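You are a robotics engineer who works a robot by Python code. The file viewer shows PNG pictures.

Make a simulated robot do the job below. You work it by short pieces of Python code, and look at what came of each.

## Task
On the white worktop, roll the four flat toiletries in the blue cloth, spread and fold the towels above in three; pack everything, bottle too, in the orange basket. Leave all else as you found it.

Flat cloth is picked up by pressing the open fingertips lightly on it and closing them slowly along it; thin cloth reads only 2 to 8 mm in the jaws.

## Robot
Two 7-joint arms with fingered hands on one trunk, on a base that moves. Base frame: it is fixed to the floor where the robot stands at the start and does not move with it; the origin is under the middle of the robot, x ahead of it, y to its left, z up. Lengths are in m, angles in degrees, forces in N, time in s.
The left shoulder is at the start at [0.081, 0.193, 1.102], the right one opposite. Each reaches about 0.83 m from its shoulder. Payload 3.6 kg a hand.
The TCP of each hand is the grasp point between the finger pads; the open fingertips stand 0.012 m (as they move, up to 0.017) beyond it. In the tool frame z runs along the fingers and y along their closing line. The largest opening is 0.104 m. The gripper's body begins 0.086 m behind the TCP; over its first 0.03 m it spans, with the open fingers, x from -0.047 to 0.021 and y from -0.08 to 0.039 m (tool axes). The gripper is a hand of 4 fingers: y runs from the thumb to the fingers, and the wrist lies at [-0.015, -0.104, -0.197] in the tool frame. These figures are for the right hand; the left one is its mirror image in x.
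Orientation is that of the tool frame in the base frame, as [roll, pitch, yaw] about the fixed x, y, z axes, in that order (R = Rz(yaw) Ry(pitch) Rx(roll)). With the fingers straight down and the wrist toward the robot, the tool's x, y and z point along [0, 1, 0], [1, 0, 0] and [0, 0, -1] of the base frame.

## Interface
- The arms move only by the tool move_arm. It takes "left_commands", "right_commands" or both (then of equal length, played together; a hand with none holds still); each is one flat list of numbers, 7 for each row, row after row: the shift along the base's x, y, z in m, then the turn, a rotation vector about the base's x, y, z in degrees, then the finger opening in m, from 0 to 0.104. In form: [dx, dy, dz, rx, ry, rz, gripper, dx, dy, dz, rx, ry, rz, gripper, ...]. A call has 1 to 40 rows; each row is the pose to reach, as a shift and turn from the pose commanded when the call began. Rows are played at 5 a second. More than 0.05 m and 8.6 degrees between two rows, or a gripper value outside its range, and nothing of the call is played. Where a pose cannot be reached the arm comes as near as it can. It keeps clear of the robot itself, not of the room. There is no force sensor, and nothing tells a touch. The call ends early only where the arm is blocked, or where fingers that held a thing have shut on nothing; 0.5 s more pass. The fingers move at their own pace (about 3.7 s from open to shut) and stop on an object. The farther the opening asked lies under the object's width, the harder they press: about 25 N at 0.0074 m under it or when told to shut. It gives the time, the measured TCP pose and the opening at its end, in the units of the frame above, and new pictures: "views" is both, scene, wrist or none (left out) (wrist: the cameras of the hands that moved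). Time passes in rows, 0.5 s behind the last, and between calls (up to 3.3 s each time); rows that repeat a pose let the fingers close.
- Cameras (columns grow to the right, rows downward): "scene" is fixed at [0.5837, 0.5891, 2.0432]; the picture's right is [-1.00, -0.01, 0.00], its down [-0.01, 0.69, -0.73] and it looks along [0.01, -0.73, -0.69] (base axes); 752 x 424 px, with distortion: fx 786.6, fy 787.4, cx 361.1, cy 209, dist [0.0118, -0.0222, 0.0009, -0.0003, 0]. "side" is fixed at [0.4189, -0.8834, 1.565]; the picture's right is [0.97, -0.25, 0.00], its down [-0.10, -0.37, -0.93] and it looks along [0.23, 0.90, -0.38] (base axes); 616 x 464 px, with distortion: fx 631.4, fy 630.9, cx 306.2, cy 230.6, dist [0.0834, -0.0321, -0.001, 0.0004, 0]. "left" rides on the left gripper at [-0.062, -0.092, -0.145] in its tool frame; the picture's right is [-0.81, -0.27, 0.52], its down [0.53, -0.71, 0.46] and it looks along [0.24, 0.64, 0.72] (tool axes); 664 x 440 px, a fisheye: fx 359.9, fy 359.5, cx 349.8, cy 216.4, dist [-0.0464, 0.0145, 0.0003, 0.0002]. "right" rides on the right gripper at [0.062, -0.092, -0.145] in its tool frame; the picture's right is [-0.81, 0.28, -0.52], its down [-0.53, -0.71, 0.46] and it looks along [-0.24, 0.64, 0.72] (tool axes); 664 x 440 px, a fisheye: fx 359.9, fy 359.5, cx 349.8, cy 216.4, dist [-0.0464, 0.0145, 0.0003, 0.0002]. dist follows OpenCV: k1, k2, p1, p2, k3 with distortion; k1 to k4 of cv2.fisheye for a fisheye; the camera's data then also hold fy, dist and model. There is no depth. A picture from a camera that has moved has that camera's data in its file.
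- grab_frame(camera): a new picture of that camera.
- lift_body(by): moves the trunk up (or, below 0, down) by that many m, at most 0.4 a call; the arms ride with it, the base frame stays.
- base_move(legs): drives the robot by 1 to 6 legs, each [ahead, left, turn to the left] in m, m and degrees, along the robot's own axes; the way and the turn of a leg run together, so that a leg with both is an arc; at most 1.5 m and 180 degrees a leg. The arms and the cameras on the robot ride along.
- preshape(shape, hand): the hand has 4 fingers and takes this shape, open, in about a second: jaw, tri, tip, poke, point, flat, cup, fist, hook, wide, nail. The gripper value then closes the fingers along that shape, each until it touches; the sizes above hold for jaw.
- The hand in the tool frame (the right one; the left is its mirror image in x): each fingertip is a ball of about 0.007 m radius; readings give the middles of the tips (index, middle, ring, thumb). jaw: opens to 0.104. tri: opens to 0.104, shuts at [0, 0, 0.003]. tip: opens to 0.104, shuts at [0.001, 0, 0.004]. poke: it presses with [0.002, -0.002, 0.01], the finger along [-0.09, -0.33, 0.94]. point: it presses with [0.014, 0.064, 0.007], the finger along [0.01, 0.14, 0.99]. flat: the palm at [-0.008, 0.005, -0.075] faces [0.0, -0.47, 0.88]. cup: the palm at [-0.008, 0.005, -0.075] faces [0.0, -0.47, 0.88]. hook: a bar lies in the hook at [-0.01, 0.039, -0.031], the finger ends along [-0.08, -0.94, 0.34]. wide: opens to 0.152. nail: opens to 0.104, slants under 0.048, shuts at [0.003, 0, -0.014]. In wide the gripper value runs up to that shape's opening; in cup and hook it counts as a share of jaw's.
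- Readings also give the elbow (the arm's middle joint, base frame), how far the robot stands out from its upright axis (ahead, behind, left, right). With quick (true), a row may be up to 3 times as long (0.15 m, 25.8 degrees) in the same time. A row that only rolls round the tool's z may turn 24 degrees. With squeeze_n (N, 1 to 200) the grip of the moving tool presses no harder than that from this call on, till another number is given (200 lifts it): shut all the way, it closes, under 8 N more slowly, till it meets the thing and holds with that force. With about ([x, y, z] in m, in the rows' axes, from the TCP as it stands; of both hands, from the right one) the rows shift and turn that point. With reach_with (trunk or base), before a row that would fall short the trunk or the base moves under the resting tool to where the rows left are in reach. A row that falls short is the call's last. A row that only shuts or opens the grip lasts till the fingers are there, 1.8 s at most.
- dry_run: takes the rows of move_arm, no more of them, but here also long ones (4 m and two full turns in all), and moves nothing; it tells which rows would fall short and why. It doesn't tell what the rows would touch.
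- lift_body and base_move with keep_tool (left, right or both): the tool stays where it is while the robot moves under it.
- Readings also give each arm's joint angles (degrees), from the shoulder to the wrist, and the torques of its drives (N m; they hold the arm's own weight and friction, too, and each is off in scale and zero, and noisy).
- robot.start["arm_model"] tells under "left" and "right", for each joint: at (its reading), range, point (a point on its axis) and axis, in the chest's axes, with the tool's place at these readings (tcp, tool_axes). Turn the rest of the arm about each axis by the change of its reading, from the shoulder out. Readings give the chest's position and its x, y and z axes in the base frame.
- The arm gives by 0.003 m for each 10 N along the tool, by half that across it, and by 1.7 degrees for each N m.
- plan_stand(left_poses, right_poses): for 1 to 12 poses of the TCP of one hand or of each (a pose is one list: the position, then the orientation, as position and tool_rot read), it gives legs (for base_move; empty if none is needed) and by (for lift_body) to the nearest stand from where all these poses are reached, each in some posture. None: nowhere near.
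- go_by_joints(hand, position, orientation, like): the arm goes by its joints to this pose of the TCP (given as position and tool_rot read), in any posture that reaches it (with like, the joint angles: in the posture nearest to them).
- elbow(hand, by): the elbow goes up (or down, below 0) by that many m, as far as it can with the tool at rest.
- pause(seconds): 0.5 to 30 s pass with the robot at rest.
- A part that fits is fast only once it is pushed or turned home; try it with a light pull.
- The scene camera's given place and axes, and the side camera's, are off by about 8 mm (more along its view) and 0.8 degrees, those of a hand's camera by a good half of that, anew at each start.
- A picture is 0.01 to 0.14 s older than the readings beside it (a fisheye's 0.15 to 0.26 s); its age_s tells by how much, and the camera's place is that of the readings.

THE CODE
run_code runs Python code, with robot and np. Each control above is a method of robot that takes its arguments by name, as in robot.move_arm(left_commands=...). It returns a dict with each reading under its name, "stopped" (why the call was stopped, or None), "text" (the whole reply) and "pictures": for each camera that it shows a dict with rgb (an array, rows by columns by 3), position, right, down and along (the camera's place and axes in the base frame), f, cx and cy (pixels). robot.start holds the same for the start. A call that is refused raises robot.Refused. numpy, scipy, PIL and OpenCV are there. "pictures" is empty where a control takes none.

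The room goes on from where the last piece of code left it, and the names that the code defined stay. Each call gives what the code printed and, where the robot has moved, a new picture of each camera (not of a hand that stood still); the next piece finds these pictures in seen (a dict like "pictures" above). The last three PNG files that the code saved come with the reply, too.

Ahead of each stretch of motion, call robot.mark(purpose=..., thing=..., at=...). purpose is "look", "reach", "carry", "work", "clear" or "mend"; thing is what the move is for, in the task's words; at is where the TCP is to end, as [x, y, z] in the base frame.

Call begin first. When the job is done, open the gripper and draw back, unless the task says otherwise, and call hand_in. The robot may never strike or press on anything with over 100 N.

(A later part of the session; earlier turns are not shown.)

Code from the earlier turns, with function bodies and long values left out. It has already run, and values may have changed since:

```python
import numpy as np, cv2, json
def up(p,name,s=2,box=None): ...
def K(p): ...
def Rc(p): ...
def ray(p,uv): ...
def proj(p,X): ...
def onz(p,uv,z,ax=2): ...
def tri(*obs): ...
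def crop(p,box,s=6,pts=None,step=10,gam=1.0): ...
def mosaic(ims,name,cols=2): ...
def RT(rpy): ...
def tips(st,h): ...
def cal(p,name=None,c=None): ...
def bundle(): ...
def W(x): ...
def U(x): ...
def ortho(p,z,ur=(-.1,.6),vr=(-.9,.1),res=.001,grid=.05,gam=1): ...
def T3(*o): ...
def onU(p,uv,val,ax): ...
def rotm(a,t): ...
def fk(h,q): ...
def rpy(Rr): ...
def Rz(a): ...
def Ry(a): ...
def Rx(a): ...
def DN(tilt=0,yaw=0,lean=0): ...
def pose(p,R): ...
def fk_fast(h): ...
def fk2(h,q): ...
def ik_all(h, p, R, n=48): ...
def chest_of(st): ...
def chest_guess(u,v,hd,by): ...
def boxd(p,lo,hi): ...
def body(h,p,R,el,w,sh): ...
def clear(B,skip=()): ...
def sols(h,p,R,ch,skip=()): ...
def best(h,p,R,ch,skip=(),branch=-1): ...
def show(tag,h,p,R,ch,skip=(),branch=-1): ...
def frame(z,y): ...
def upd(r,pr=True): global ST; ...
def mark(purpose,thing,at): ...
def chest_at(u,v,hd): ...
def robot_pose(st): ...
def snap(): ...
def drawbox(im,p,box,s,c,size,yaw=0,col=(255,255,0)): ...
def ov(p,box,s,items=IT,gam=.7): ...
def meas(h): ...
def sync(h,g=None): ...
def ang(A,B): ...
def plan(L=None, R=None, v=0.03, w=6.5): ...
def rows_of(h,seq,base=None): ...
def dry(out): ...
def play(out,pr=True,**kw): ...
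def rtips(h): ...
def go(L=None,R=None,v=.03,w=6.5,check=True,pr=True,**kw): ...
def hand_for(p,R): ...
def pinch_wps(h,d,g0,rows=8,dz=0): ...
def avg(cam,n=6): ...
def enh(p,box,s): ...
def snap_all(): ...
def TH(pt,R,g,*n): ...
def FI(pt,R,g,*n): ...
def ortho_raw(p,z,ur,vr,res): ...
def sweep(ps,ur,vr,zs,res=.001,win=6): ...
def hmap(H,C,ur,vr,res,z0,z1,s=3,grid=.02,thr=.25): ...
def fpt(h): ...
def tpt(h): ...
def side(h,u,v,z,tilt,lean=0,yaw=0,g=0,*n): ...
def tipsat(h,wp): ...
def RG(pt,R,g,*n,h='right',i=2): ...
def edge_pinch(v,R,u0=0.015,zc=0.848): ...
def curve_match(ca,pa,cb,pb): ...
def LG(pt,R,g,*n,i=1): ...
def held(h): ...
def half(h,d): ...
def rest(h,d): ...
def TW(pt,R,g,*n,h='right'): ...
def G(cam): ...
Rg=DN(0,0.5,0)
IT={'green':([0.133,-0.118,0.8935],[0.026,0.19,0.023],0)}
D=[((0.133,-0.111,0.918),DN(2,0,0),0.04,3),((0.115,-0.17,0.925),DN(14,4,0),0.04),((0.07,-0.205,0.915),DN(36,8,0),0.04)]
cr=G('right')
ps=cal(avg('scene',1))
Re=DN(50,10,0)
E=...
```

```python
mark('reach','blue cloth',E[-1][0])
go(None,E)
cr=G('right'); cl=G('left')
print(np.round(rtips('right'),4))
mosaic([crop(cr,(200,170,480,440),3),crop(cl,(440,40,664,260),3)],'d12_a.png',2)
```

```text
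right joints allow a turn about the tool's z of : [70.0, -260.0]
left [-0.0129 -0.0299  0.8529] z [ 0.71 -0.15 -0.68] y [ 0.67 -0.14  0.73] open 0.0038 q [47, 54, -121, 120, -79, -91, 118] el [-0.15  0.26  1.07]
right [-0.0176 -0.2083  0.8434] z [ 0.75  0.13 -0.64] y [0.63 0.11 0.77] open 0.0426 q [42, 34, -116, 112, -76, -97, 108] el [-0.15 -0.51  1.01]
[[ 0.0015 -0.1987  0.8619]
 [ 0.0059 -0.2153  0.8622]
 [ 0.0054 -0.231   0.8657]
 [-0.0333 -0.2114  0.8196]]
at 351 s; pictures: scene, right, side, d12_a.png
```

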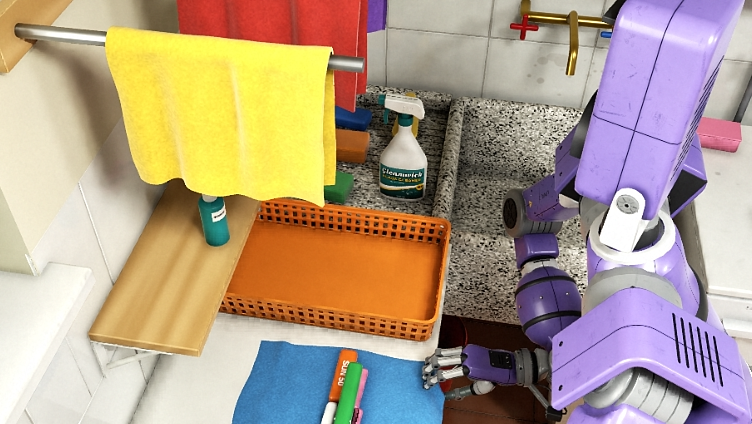

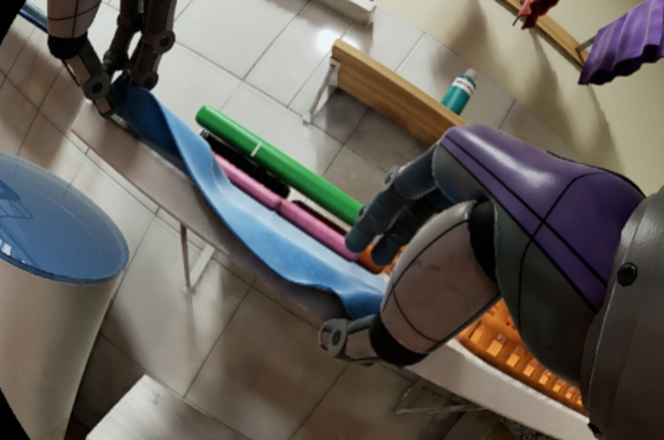

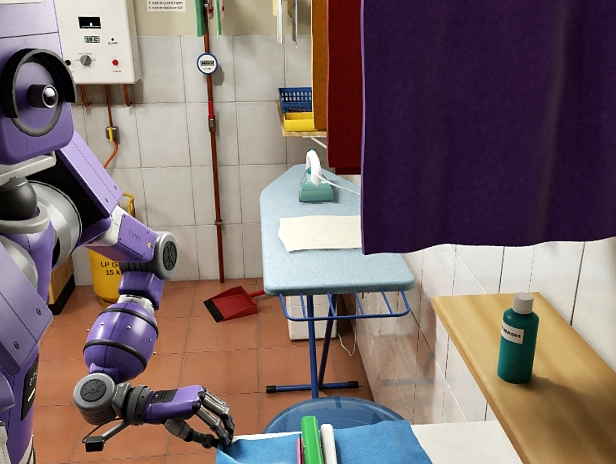

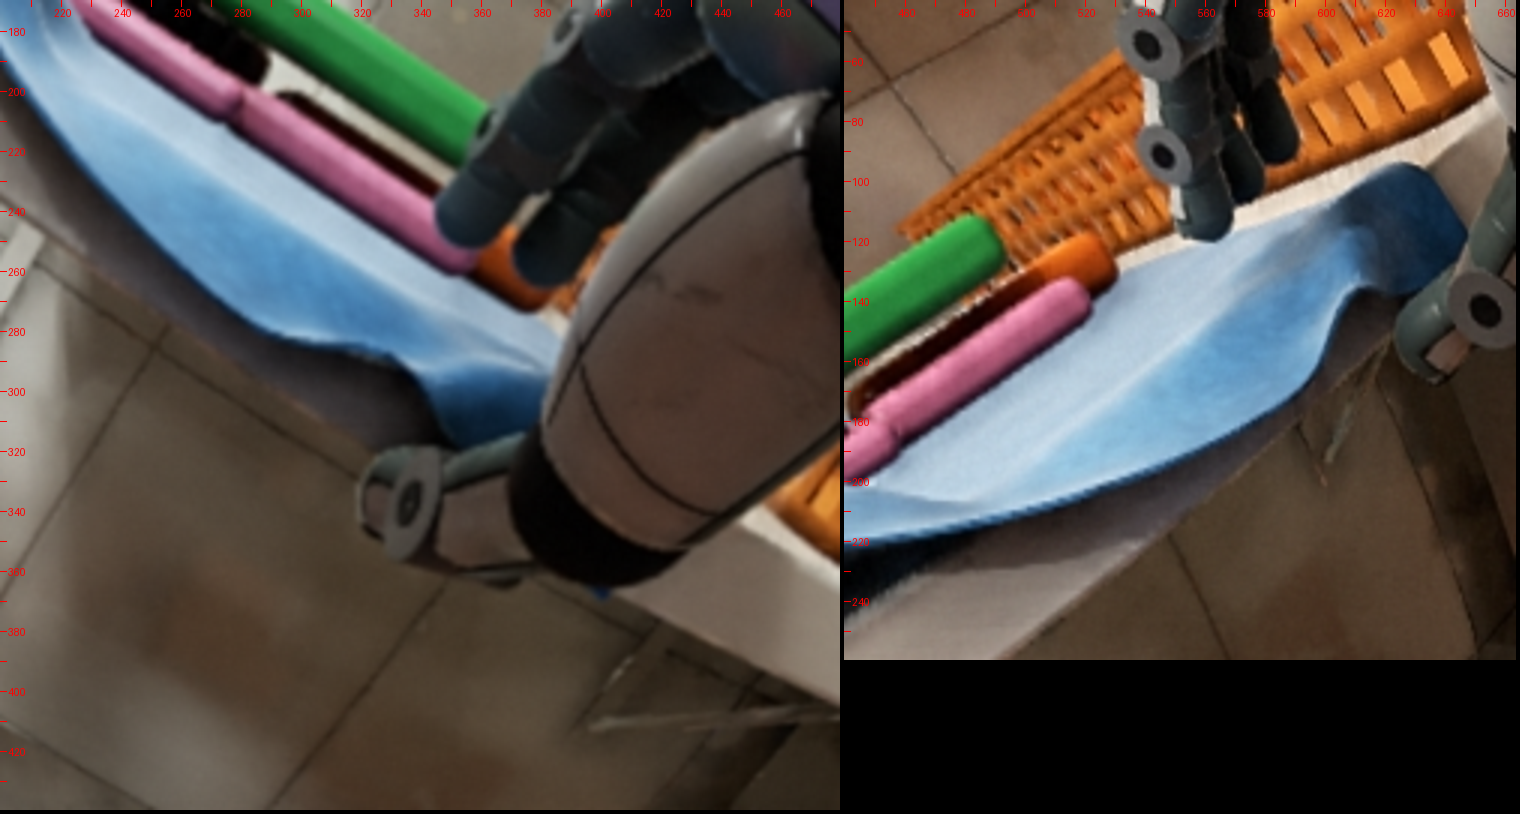

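```python
A_=[(200,198),(220,228),(250,257),(280,279),(300,284),(320,286),(335,293),(343,308),(350,318)]
B_=[(450,219),(480,214),(520,203),(560,186),(585,172),(597,155),(603,140),(612,135),(622,138),(635,134),(645,122)]
print(curve_match(cr,A_,cl,B_))
```

```text
(200, 198) [-0.0592 -0.1309  0.8425] 3.95 z range 0.841 0.845
(220, 228) [-0.0721 -0.1474  0.84  ] 16.64 z range 0.84 0.84
(250, 257) [-0.0852 -0.1633  0.8405] 18.01 z range 0.84 0.841
(280, 279) [-0.0852 -0.1749  0.84  ] 19.3 z range 0.84 0.84
(300, 284) [-0.0748 -0.1814  0.84  ] 9.7 z range 0.84 0.84
(320, 286) [-0.0654 -0.1884  0.8415] 0.58 z range 0.841 0.842
(335, 293) [-0.0638 -0.1947  0.842 ] 2.12 z range 0.842 0.842
(343, 308) [-0.0703 -0.1991  0.84  ] 13.91 z range 0.84 0.84
(350, 318) [-0.0789 -0.2014  0.84  ] 28.6 z range 0.84 0.84
None
at 351 s; pictures: none, as the robot has not moved
```

```python
def cmatch(ca,pa,cb,pb,rr=(0.08,0.5),pr=True):
    pb=np.array(pb,float); t=np.linspace(0,len(pb)-1,400); B=np.c_[np.interp(t,range(len(pb)),pb[:,0]),np.interp(t,range(len(pb)),pb[:,1])]
    o=U(np.array(ca['position'])); res=[]
    for a in pa:
        # ray direction
        d=None
        for ax in (0,1,2):
            for sg in (1,-1):
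                p=onU(ca,a,o[ax]+sg*0.1,ax)
                dd=p-o
                if np.dot(W(p)-np.array(ca['position']),ca['along'])>0 and np.linalg.norm(dd)<0.2: d=dd/np.linalg.norm(dd)
        rs=np.arange(rr[0],rr[1],0.0005); pts=o+rs[:,None]*d; q=proj(cb,W(pts))
        e=np.linalg.norm(q[:,None]-B[None],axis=2).min(1); i=e.argmin(); ok=rs[e<e[i]+1]
        res.append(pts[i])
        if pr: print(a,pts[i].round(4),'err',round(e[i],2),'range',ok.min().round(3),ok.max().round(3))
    return np.array(res)
cmatch(cr,A_,cl,B_);
print(proj(cr,W(rtips('right'))).round(), proj(cl,W(rtips('right'))).round())
```

```text
(200, 198) [-0.0601 -0.1312  0.8426] err 3.89 range 0.127 0.152
(220, 228) [-0.0432 -0.1408  0.8342] err 9.54 range 0.137 0.169
(250, 257) [-0.0172 -0.156   0.8256] err 8.44 range 0.155 0.198
(280, 279) [ 0.0153 -0.1747  0.8175] err 3.61 range 0.179 0.238
(300, 284) [ 0.2052 -0.1963  0.7827] err 0.09 range 0.181 0.434
(320, 286) [-0.0666 -0.1883  0.8417] err 0.09 range 0.129 0.179
(335, 293) [-0.0151 -0.202   0.8336] err 0.11 range 0.167 0.186
(343, 308) [-0.0263 -0.2077  0.8313] err 0.11 range 0.145 0.21
(350, 318) [ 0.0223 -0.2244  0.8186] err 0.06 range 0.158 0.23
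[[357. 241.]
 [381. 256.]
 [407. 265.]
 [337. 336.]] [[563. 108.]
 [574.  98.]
 [585.  84.]
 [639. 151.]]
at 351 s; pictures: none, as the robot has not moved
```

```python
Re=DN(50,10,0)
F=[TW((-0.026,-0.204,0.818),Re,0.042,2),TW((-0.019,-0.204,0.821),Re,0.038,2),TW((-0.018,-0.205,0.835),Re,0.016,5),TW((-0.0175,-0.206,0.842),Re,0.006,3),TW((-0.017,-0.206,0.846),Re,0.0,2),(None,None,0,2)]
for w in F[:-1]: print(np.round(w[0],4),np.round(tipsat('right',w)[[0,1,3]],4).tolist())
mark('work','blue cloth',F[-2][0])
go(None,F,squeeze_n=15)
print(np.round(rtips('right'),4),held('right'),held('left'))
cr=G('right'); cl=G('left')
mosaic([crop(cr,(200,170,480,440),3),crop(cl,(440,40,664,260),3)],'d13_a.png',2)
```

```text
[-0.0099 -0.2012  0.8421] [[0.0098, -0.1916, 0.861], [0.0131, -0.2083, 0.8607], [-0.026, -0.204, 0.818]]
[-0.0042 -0.2014  0.8436] [[0.0143, -0.192, 0.861], [0.0176, -0.2087, 0.8606], [-0.019, -0.204, 0.821]]
[-0.0101 -0.2036  0.8492] [[0.0013, -0.1955, 0.8581], [0.0047, -0.2122, 0.8578], [-0.018, -0.205, 0.835]]
[-0.0128 -0.2052  0.8524] [[-0.0045, -0.1976, 0.8574], [-0.0012, -0.2143, 0.8571], [-0.0175, -0.206, 0.842]]
[-0.0142 -0.2055  0.8541] [[-0.0078, -0.1983, 0.8568], [-0.0045, -0.215, 0.8565], [-0.017, -0.206, 0.846]]
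right joints allow a turn about the tool's z of : [60.0, -260.0]
left [-0.0129 -0.0299  0.8529] z [ 0.71 -0.15 -0.68] y [ 0.67 -0.14  0.73] open 0.0038 q [47, 54, -121, 120, -79, -91, 118] el [-0.15  0.26  1.07]
right [-0.0137 -0.205   0.8541] z [ 0.75  0.13 -0.64] y [0.63 0.12 0.77] open 0.0052 q [42, 35, -115, 115, -76, -96, 106] el [-0.15 -0.52  1.01]
[[-0.0079 -0.1969  0.8576]
 [-0.0053 -0.2141  0.8579]
 [-0.0058 -0.2318  0.8563]
 [-0.017  -0.2049  0.8488]] 0.0134 0.013
at 355 s; pictures: scene, right, side, d13_a.png
```

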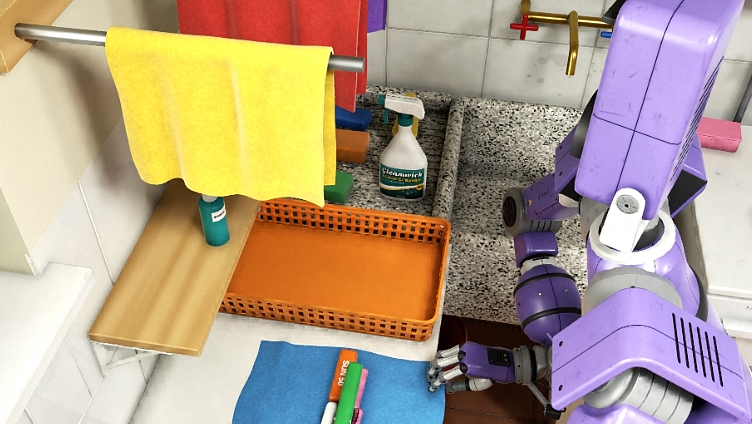

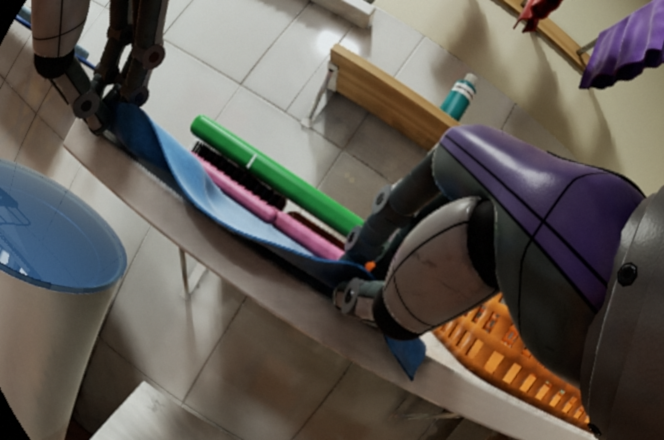

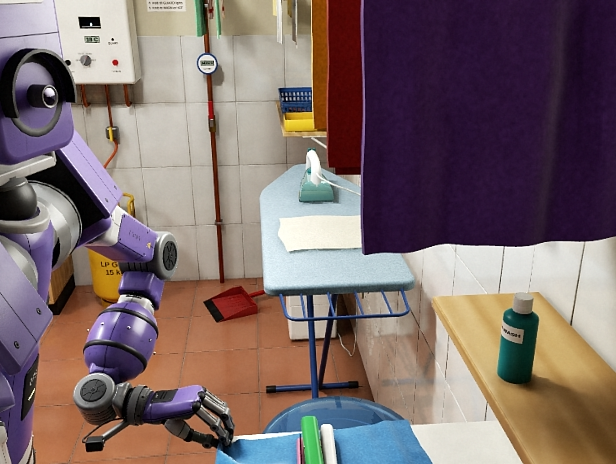

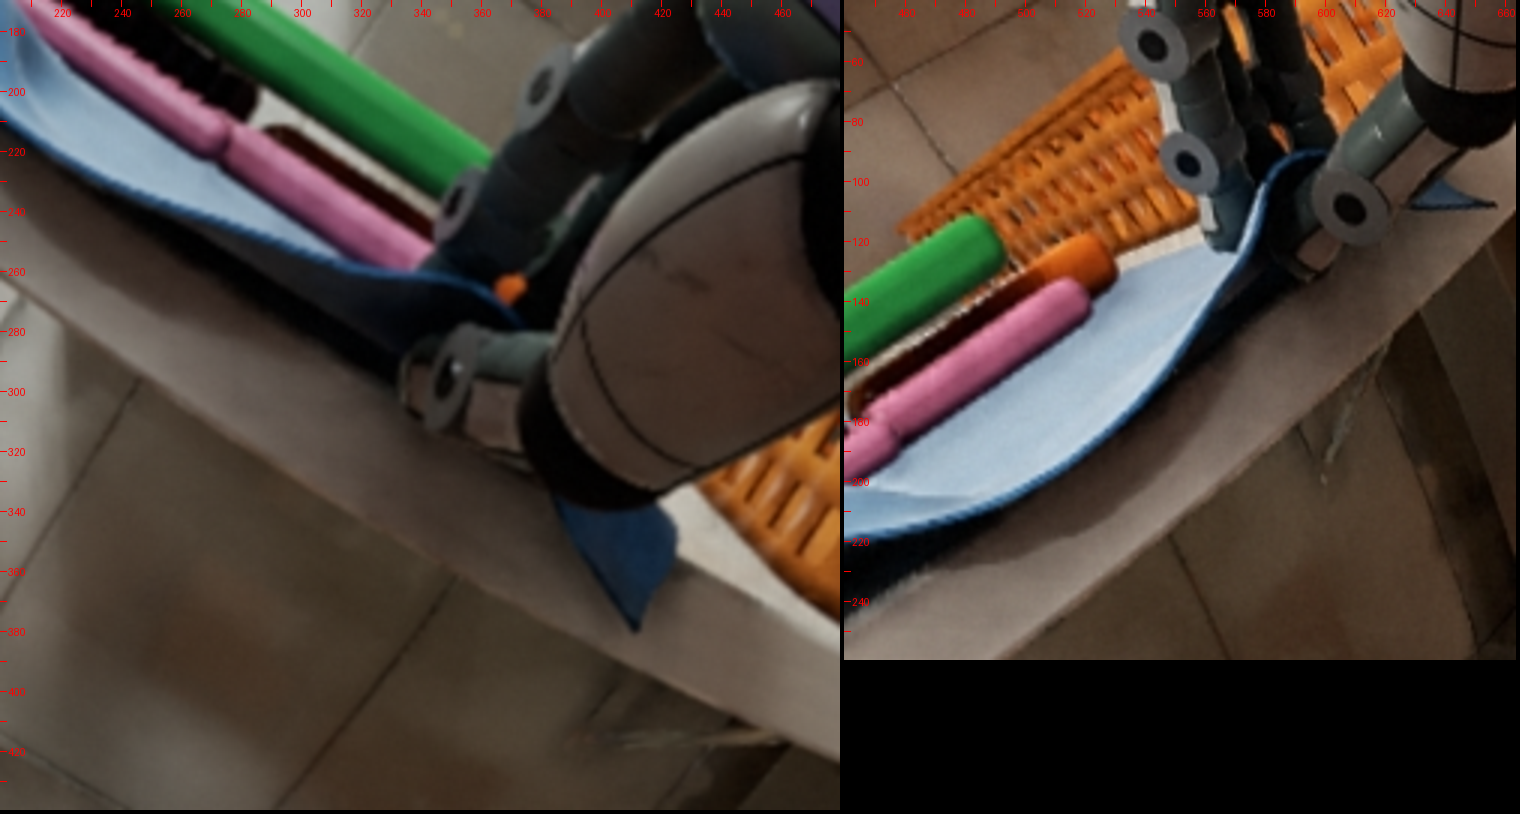

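```python
P=[(-0.003,0.874,48,1,10),(0.022,0.912,48,2,10),(0.07,0.942,45,3,8),(0.115,0.947,28,4,5),(0.145,0.937,2,4,3),(0.165,0.921,-15,4,2),(0.176,0.903,-23,4,1)]
vl=[-0.026,-0.021,-0.019,-0.019,-0.019,-0.019,-0.019]
L=[side('left',u,v,z,t,ln,yw,0) for (u,z,t,ln,yw),v in zip(P,vl)]
Rr=[side('right',u,-0.206,z,t,ln,yw,0) for (u,z,t,ln,yw) in P]
mark('work','blue cloth',(0.176,-0.206,0.903))
go(L,Rr,v=0.02,w=6)
print(held('right'),held('left'))
cr=G('right'); cl=G('left')
```

```text
left joints allow a turn about the tool's z of : [120.0, -130.0]
right joints allow a turn about the tool's z of : [110.0, -120.0]
left [ 0.1757 -0.0191  0.9029] z [-0.39 -0.06 -0.92] y [ 0.92 -0.02 -0.39] open 0.0038 q [97, 46, -100, 102, 67, -64, 64] el [-0.01  0.23  1.21]
right [ 0.176  -0.2057  0.9031] z [-0.39  0.07 -0.92] y [ 0.92  0.02 -0.39] open 0.0055 q [79, 28, -75, 96, 53, -83, 66] el [ 0.01 -0.48  1.12]
0.0129 0.013
at 360 s; pictures: scene, right, left, side
```

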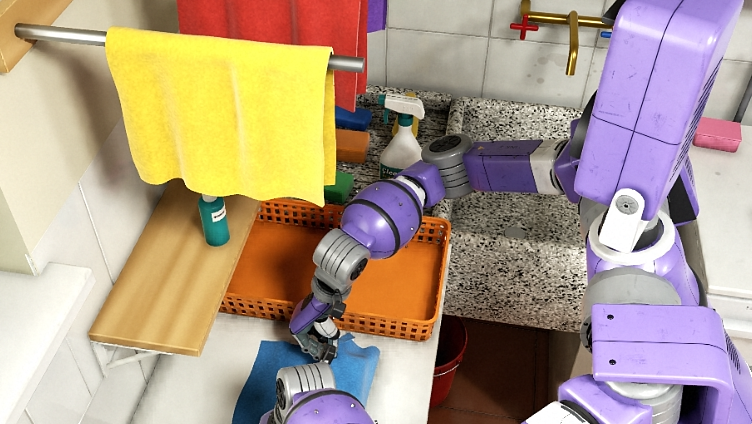

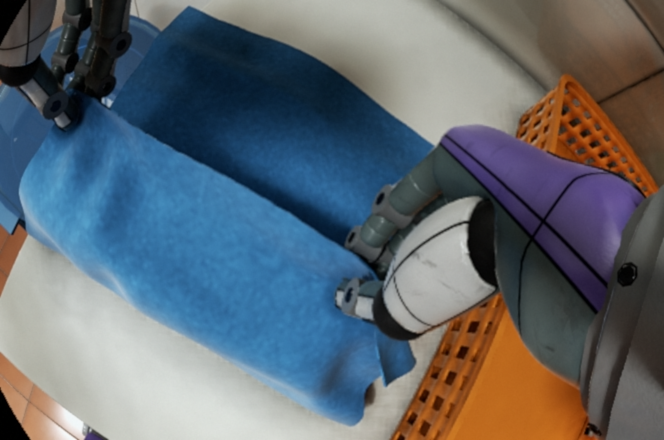

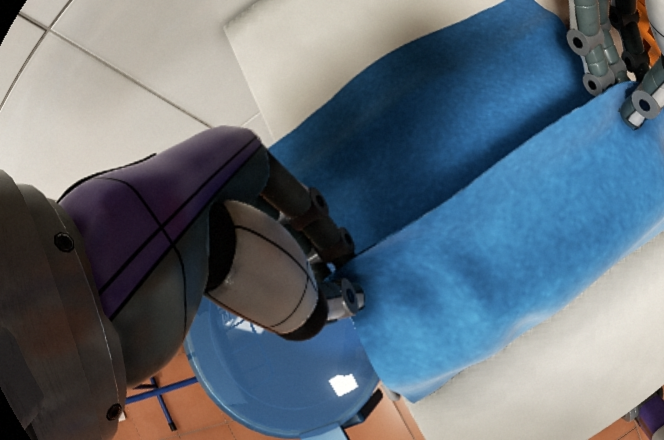

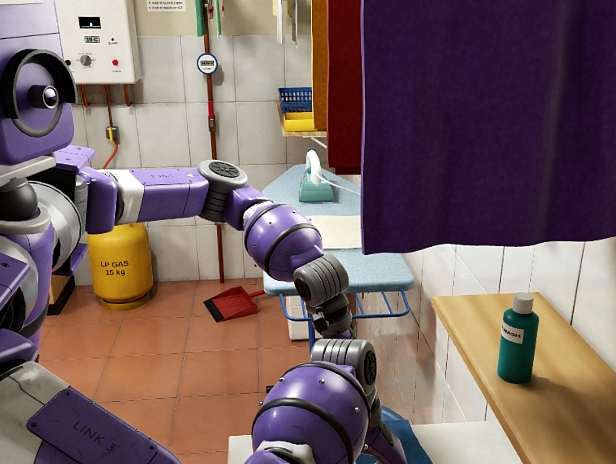

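```python
ps=cal(avg('scene',2))
mosaic([ortho(cr,0.865,(0.04,0.36),(-0.30,0.03),0.0006),ortho(cl,0.865,(0.04,0.36),(-0.30,0.03),0.0006),ortho(ps,0.865,(0.04,0.36),(-0.30,-0.05),0.0006)],'d14_a.png',3)
```

```text
scene 1.2781429813997056
at 360 s; pictures: d14_a.png
```

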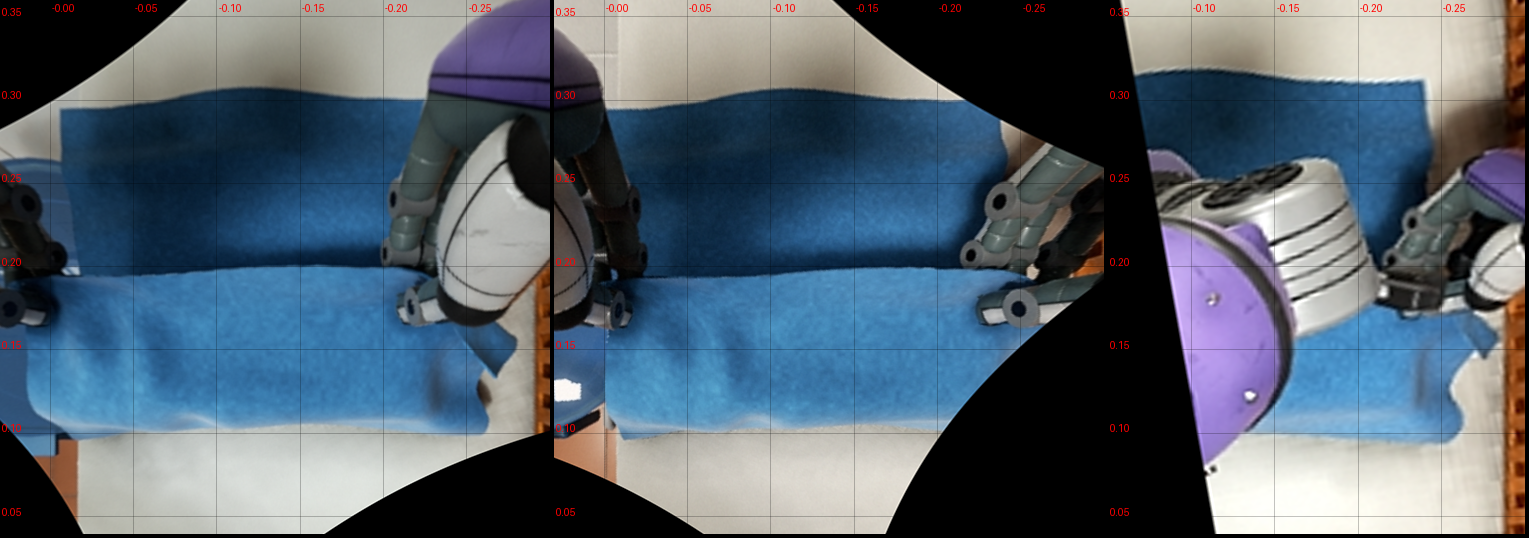

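```python
RL=DN(-25,-1,-4); RR=DN(-25,1,4)
L=[((0.180,-0.019,0.893),RL,0,2),((0.180,-0.019,0.884),RL,0,2)]
Rr=[((0.180,-0.206,0.892),RR,0,2),((0.180,-0.206,0.882),RR,0,2)]
mark('work','blue cloth',Rr[-1][0])
go(L,Rr,pr=False)
tl=tipsat('left',L[-1])[3]; tr=tipsat('right',Rr[-1])[3]; print(tl,tr)
L=[TW(tl,RL,0.028,5,h='left')]; Rr=[TW(tr,RR,0.028,5)]
go(L,Rr)
cr=G('right'); cl=G('left')
print(rtips('left'),rtips('right'))
```

```text
left joints allow a turn about the tool's z of : [110.0, -120.0]
right joints allow a turn about the tool's z of : [90.0, -110.0]
[ 0.1715 -0.0191  0.8847] [ 0.1715 -0.2059  0.8827]
left joints allow a turn about the tool's z of : [100.0, -110.0]
right joints allow a turn about the tool's z of : [90.0, -100.0]
left [ 0.1931 -0.0193  0.8781] z [-0.42 -0.06 -0.9 ] y [ 0.91 -0.02 -0.42] open 0.0287 q [95, 42, -100, 93, 70, -62, 59] el [-0.    0.21  1.19]
right [ 0.1926 -0.2057  0.8767] z [-0.42  0.06 -0.9 ] y [ 0.91  0.01 -0.42] open 0.0264 q [78, 25, -76, 88, 54, -80, 61] el [ 0.01 -0.47  1.11]
[[ 0.2108 -0.0263  0.8657]
 [ 0.2104 -0.0098  0.8642]
 [ 0.2122  0.0074  0.8672]
 [ 0.1717 -0.0191  0.8838]] [[ 0.2098 -0.199   0.8648]
 [ 0.2107 -0.2165  0.8637]
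 [ 0.2109 -0.233   0.8656]
 [ 0.1719 -0.2061  0.8838]]
at 363 s; pictures: scene, right, left, side
```

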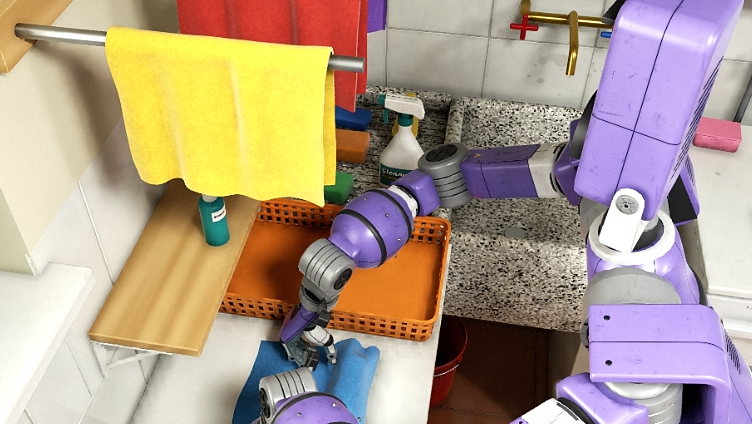

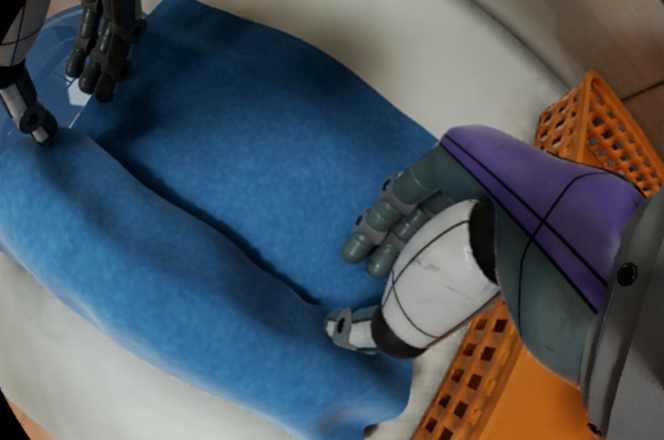

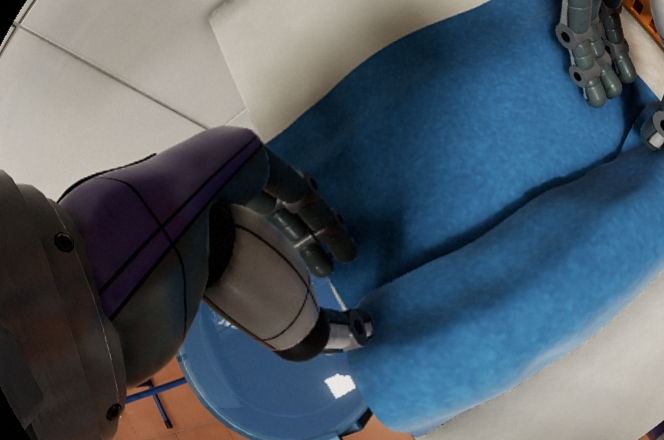

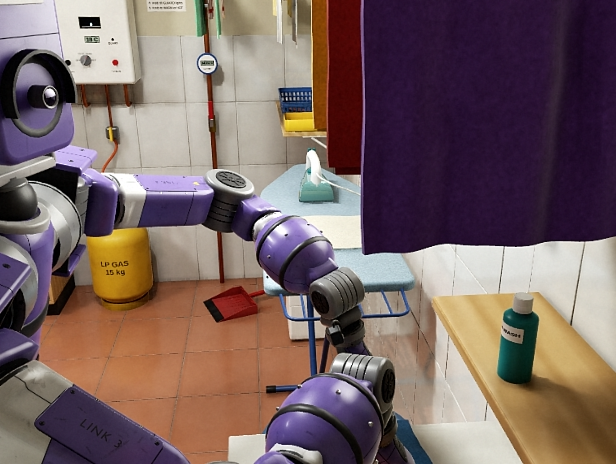

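```python
ps=cal(avg('scene',2))
mosaic([ortho(cr,0.843,(0.06,0.38),(-0.30,0.03),0.0006),ortho(cl,0.843,(0.06,0.38),(-0.30,0.03),0.0006),ortho(ps,0.843,(0.06,0.38),(-0.30,-0.05),0.0006)],'d15_a.png',3)
```

```text
scene 1.2801303442392613
at 363 s; pictures: d15_a.png
```

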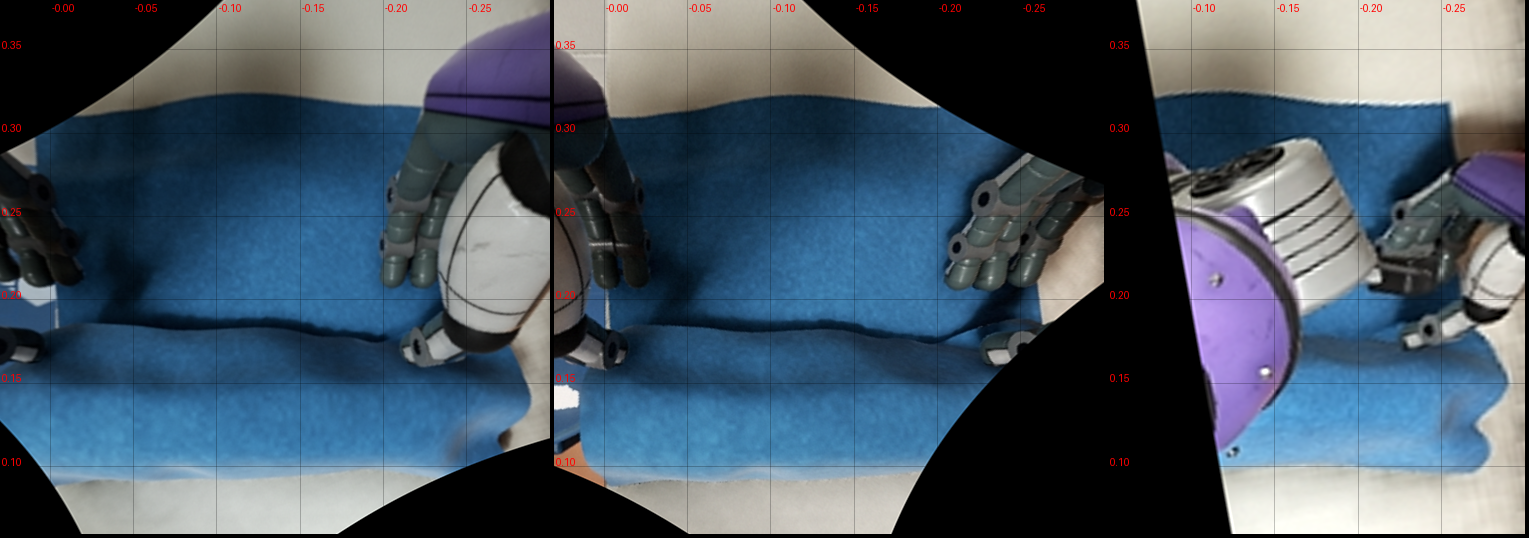

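```python
RL0=DN(0,-1,-3); RR0=DN(0,1,3)
Tl=np.array([0.271,-0.036,0.8472]); Tr=np.array([0.275,-0.214,0.8472])
L=[TW((0.185,-0.021,0.896),DN(-21,-1,-4),0.032,2,h='left'),TW((0.25,-0.033,0.885),DN(-5,-1,-3),0.044,3,h='left'),TW(Tl+[0,0,0.016],RL0,0.044,2,h='left'),TW(Tl,RL0,0.044,3,h='left')]
Rr=[TW((0.185,-0.207,0.895),DN(-21,1,4),0.032,2),TW((0.252,-0.212,0.885),DN(-5,1,3),0.044,3),TW(Tr+[0,0,0.016],RR0,0.044,2),TW(Tr,RR0,0.044,3)]
mark('reach','blue cloth',Rr[-1][0])
go(L,Rr,pr=False)
print(rtips('left'),rtips('right'))
L=[TW(Tl,RL0,0.028,5,h='left'),TW(Tl,RL0,0.014,5,h='left')]
Rr=[TW(Tr,RR0,0.028,5),TW(Tr,RR0,0.014,5)]
mark('work','blue cloth',Rr[-1][0])
go(L,Rr,squeeze_n=15)
print(rtips('left'),rtips('right'))
cr=G('right'); cl=G('left')
mosaic([crop(cl,(250,170,450,380),3.5,gam=.6),crop(cr,(0,20,210,220),3.5,gam=.6),crop(cl,(480,20,664,200),4,gam=.6),crop(cr,(250,190,440,370),4,gam=.6)],'d16_a.png',2)
```

```text
left joints allow a turn about the tool's z of : [30.0, -90.0]
right joints allow a turn about the tool's z of : [70.0, -40.0]
[[ 0.331  -0.0424  0.8478]
 [ 0.3288 -0.0262  0.8478]
 [ 0.332  -0.0079  0.8509]
 [ 0.2714 -0.0349  0.8483]] [[ 0.3339 -0.2068  0.8474]
 [ 0.3337 -0.224   0.8478]
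 [ 0.3355 -0.2413  0.8493]
 [ 0.2757 -0.2144  0.8489]]
left joints allow a turn about the tool's z of : [30.0, -100.0]
right joints allow a turn about the tool's z of : [80.0, -40.0]
left [ 0.2865 -0.0362  0.8524] z [-0.   -0.05 -1.  ] y [ 1.   -0.01 -0.  ] open 0.0122 q [89, 37, -100, 86, 37, -48, 75] el [0.01 0.19 1.17]
right [ 0.2904 -0.2134  0.8519] z [-0.    0.05 -1.  ] y [1.   0.02 0.  ] open 0.0136 q [75, 23, -78, 80, 28, -60, 66] el [ 0.   -0.46  1.1 ]
[[ 0.3007 -0.0431  0.8485]
 [ 0.3006 -0.0251  0.8477]
 [ 0.3014 -0.0097  0.8509]
 [ 0.2726 -0.0363  0.8496]] [[ 0.305  -0.2069  0.8478]
 [ 0.3052 -0.2233  0.8466]
 [ 0.3053 -0.2408  0.8497]
 [ 0.2753 -0.2142  0.849 ]]
at 368 s; pictures: scene, right, left, side, d16_a.png
```

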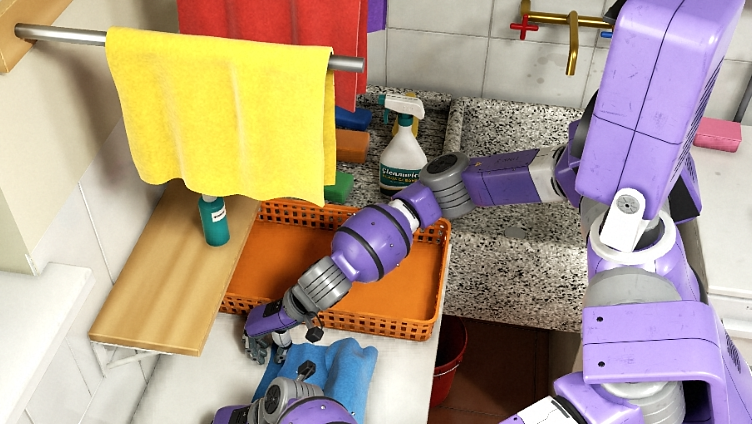

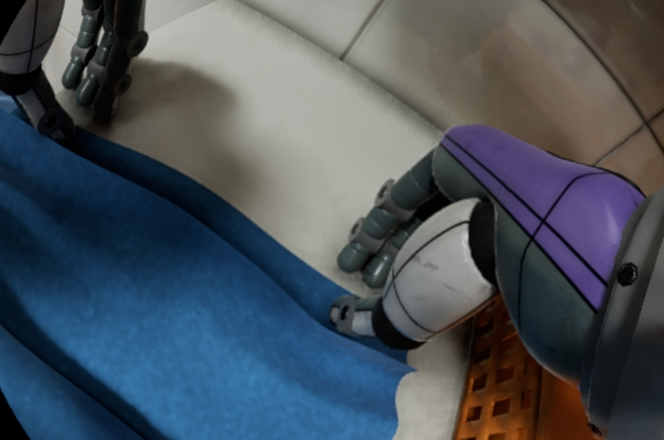

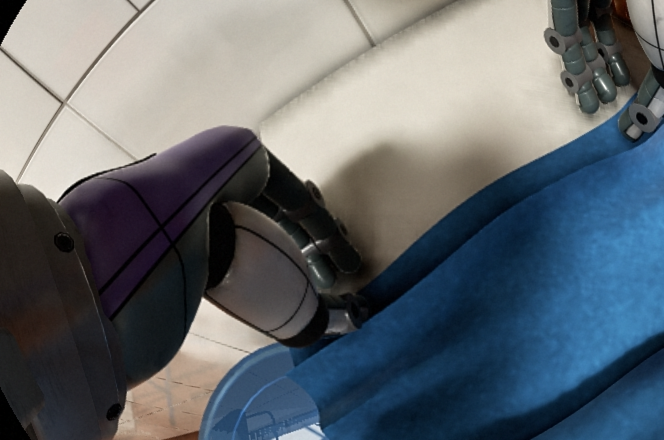

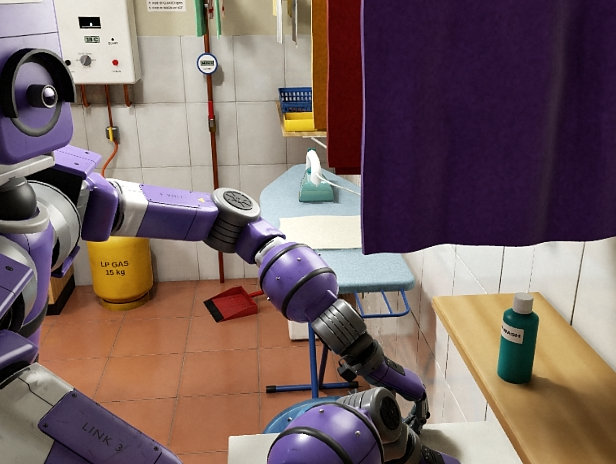

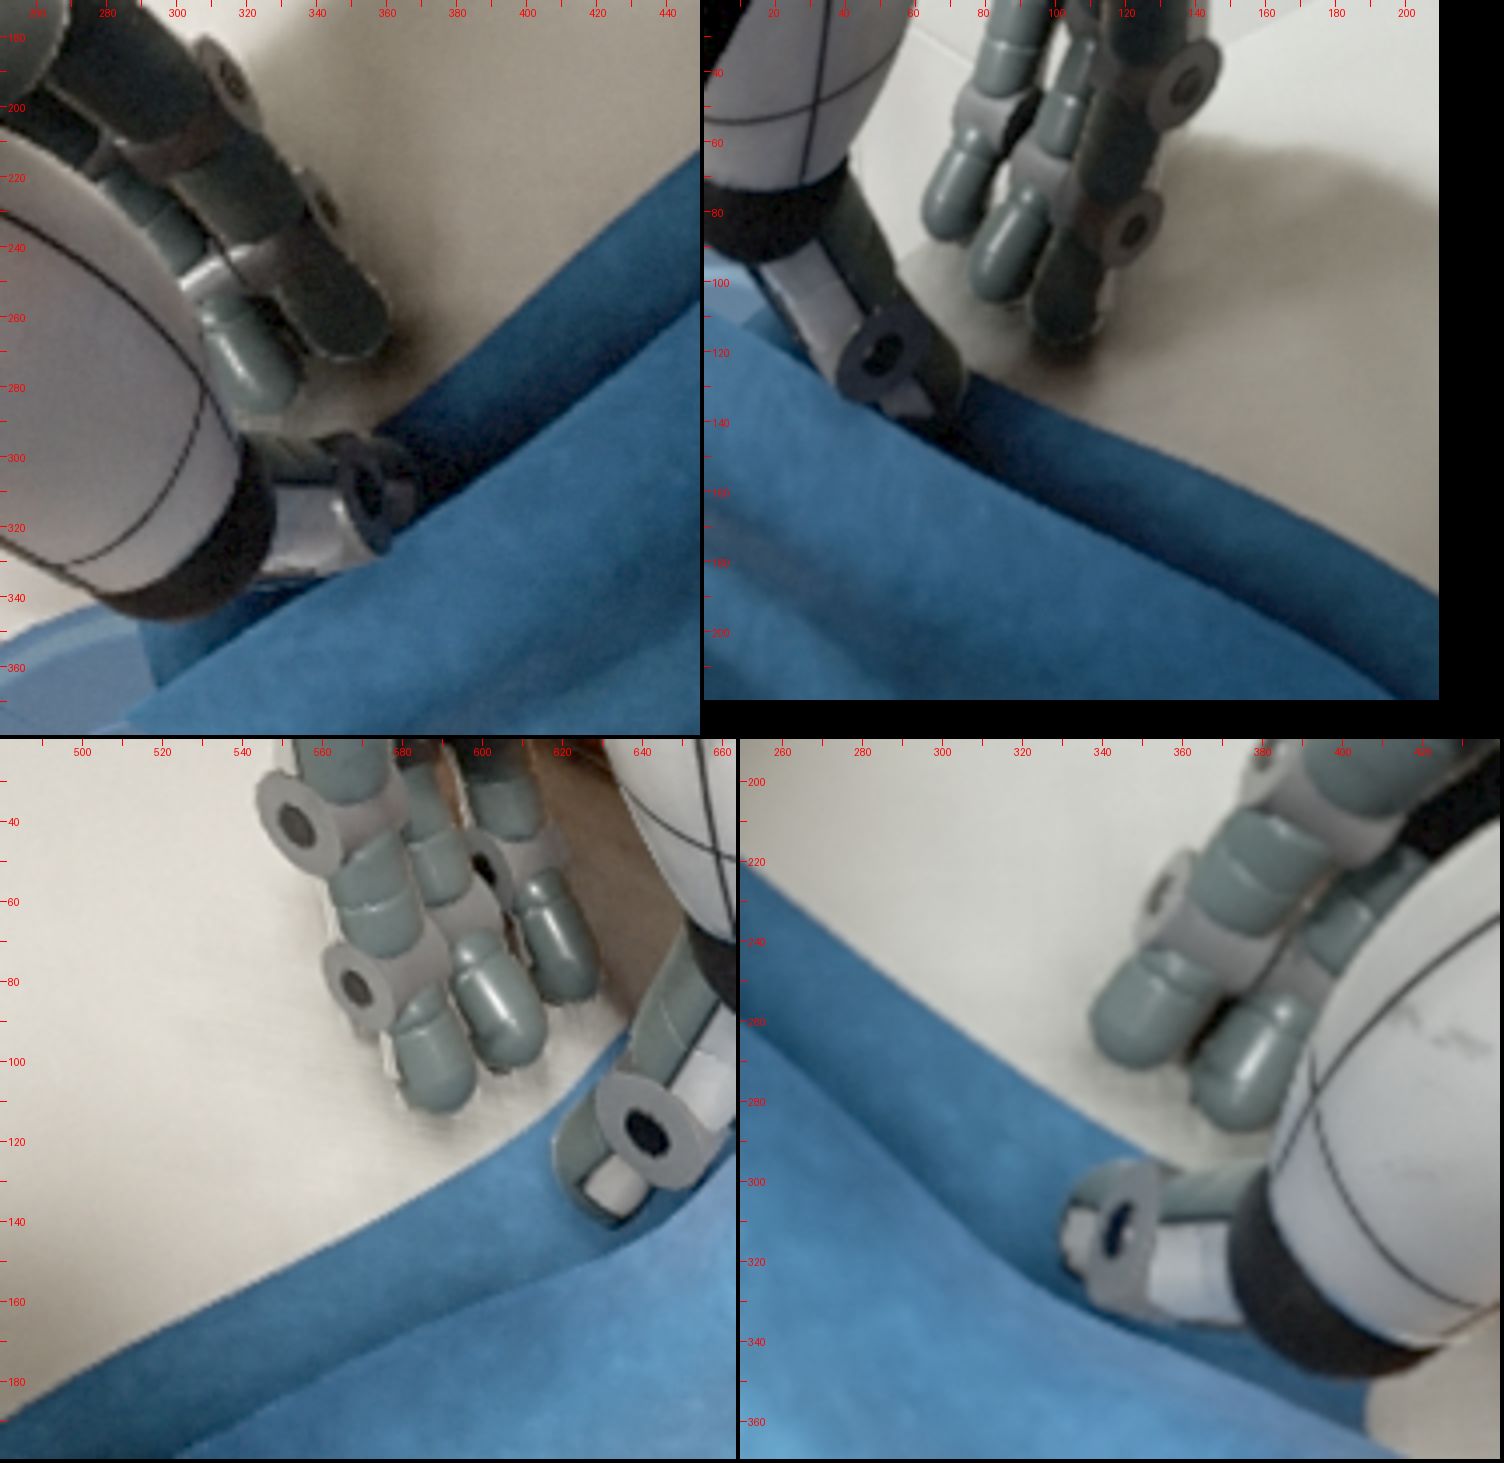

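```python
ps=cal(avg('scene',3)); cr=G('right'); cl=G('left')
mosaic([ortho(cr,0.843,(0.08,0.36),(-0.30,0.03),0.0006,gam=.7),ortho(cl,0.843,(0.08,0.36),(-0.30,0.03),0.0006,gam=.7),ortho(ps,0.843,(0.08,0.36),(-0.30,-0.05),0.0006,gam=.7)],'d17_a.png',3)
mosaic([crop(ps,(230,320,390,424),7,gam=.7)],'d17_b.png',1)
print(rtips('left'),rtips('right'))
```

```text
scene 1.2806509684865517
[[ 0.3007 -0.0431  0.8485]
 [ 0.3006 -0.0251  0.8477]
 [ 0.3014 -0.0097  0.8509]
 [ 0.2726 -0.0363  0.8496]] [[ 0.305  -0.2069  0.8478]
 [ 0.3052 -0.2233  0.8466]
 [ 0.3053 -0.2408  0.8497]
 [ 0.2753 -0.2142  0.849 ]]
at 368 s; pictures: d17_a.png, d17_b.png
```

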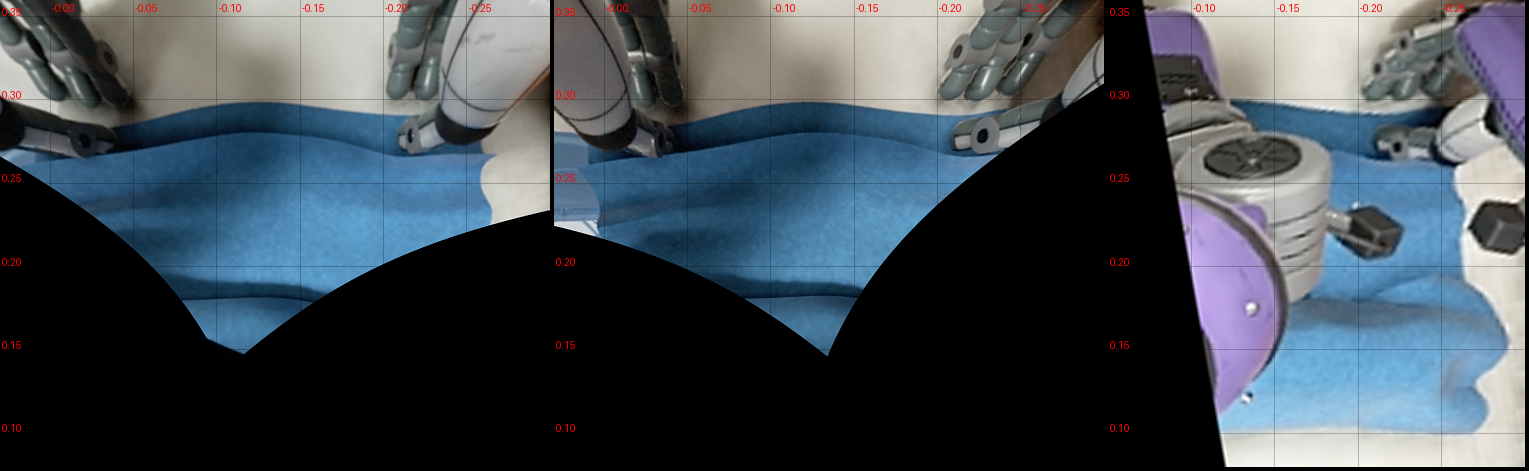

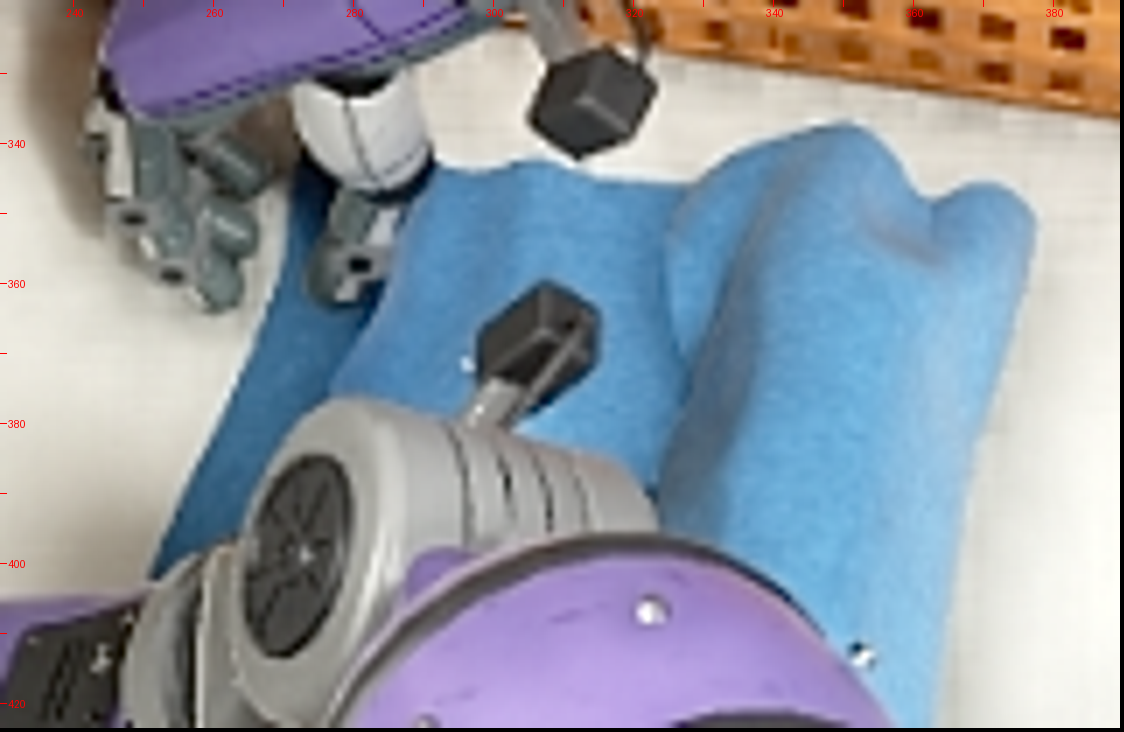

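```python
mark('mend','blue cloth',(0.285,-0.214,0.868))
RL1=DN(4,-1,-3); RR1=DN(4,1,3)
L=[((0.288,-0.036,0.868),DN(0,-1,-3),0.016,2),((0.288,-0.036,0.872),RL1,0.042,4)]
Rr=[((0.292,-0.214,0.868),DN(0,1,3),0.016,2),((0.292,-0.214,0.872),RR1,0.042,4)]
go(L,Rr)
ps=cal(avg('scene',2)); cr=G('right'); cl=G('left')
mosaic([ortho(cr,0.843,(0.08,0.36),(-0.30,0.03),0.0006,gam=.7),ortho(cl,0.843,(0.08,0.36),(-0.30,0.03),0.0006,gam=.7),ortho(ps,0.843,(0.08,0.36),(-0.30,-0.05),0.0006,gam=.7)],'d18_a.png',3)
print(rtips('left'),rtips('right'))
```

```text
left joints allow a turn about the tool's z of : [30.0, -120.0]
right joints allow a turn about the tool's z of : [90.0, -40.0]
left [ 0.2877 -0.0363  0.8726] z [ 0.07 -0.05 -1.  ] y [ 1.   -0.01  0.07] open 0.0374 q [89, 39, -99, 91, 31, -50, 79] el [0.   0.2  1.17]
right [ 0.2923 -0.214   0.872 ] z [ 0.07  0.06 -1.  ] y [1.   0.02 0.07] open 0.0391 q [75, 25, -78, 85, 24, -62, 68] el [-0.   -0.47  1.1 ]
scene 1.2800697092867657
[[ 0.3157 -0.0429  0.871 ]
 [ 0.3159 -0.0257  0.8703]
 [ 0.3165 -0.0092  0.873 ]
 [ 0.2586 -0.0364  0.8672]] [[ 0.3196 -0.2077  0.8708]
 [ 0.3214 -0.2242  0.8695]
 [ 0.3222 -0.2413  0.8716]
 [ 0.2631 -0.2141  0.8671]]
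at 370 s; pictures: scene, right, left, side, d18_a.png
```

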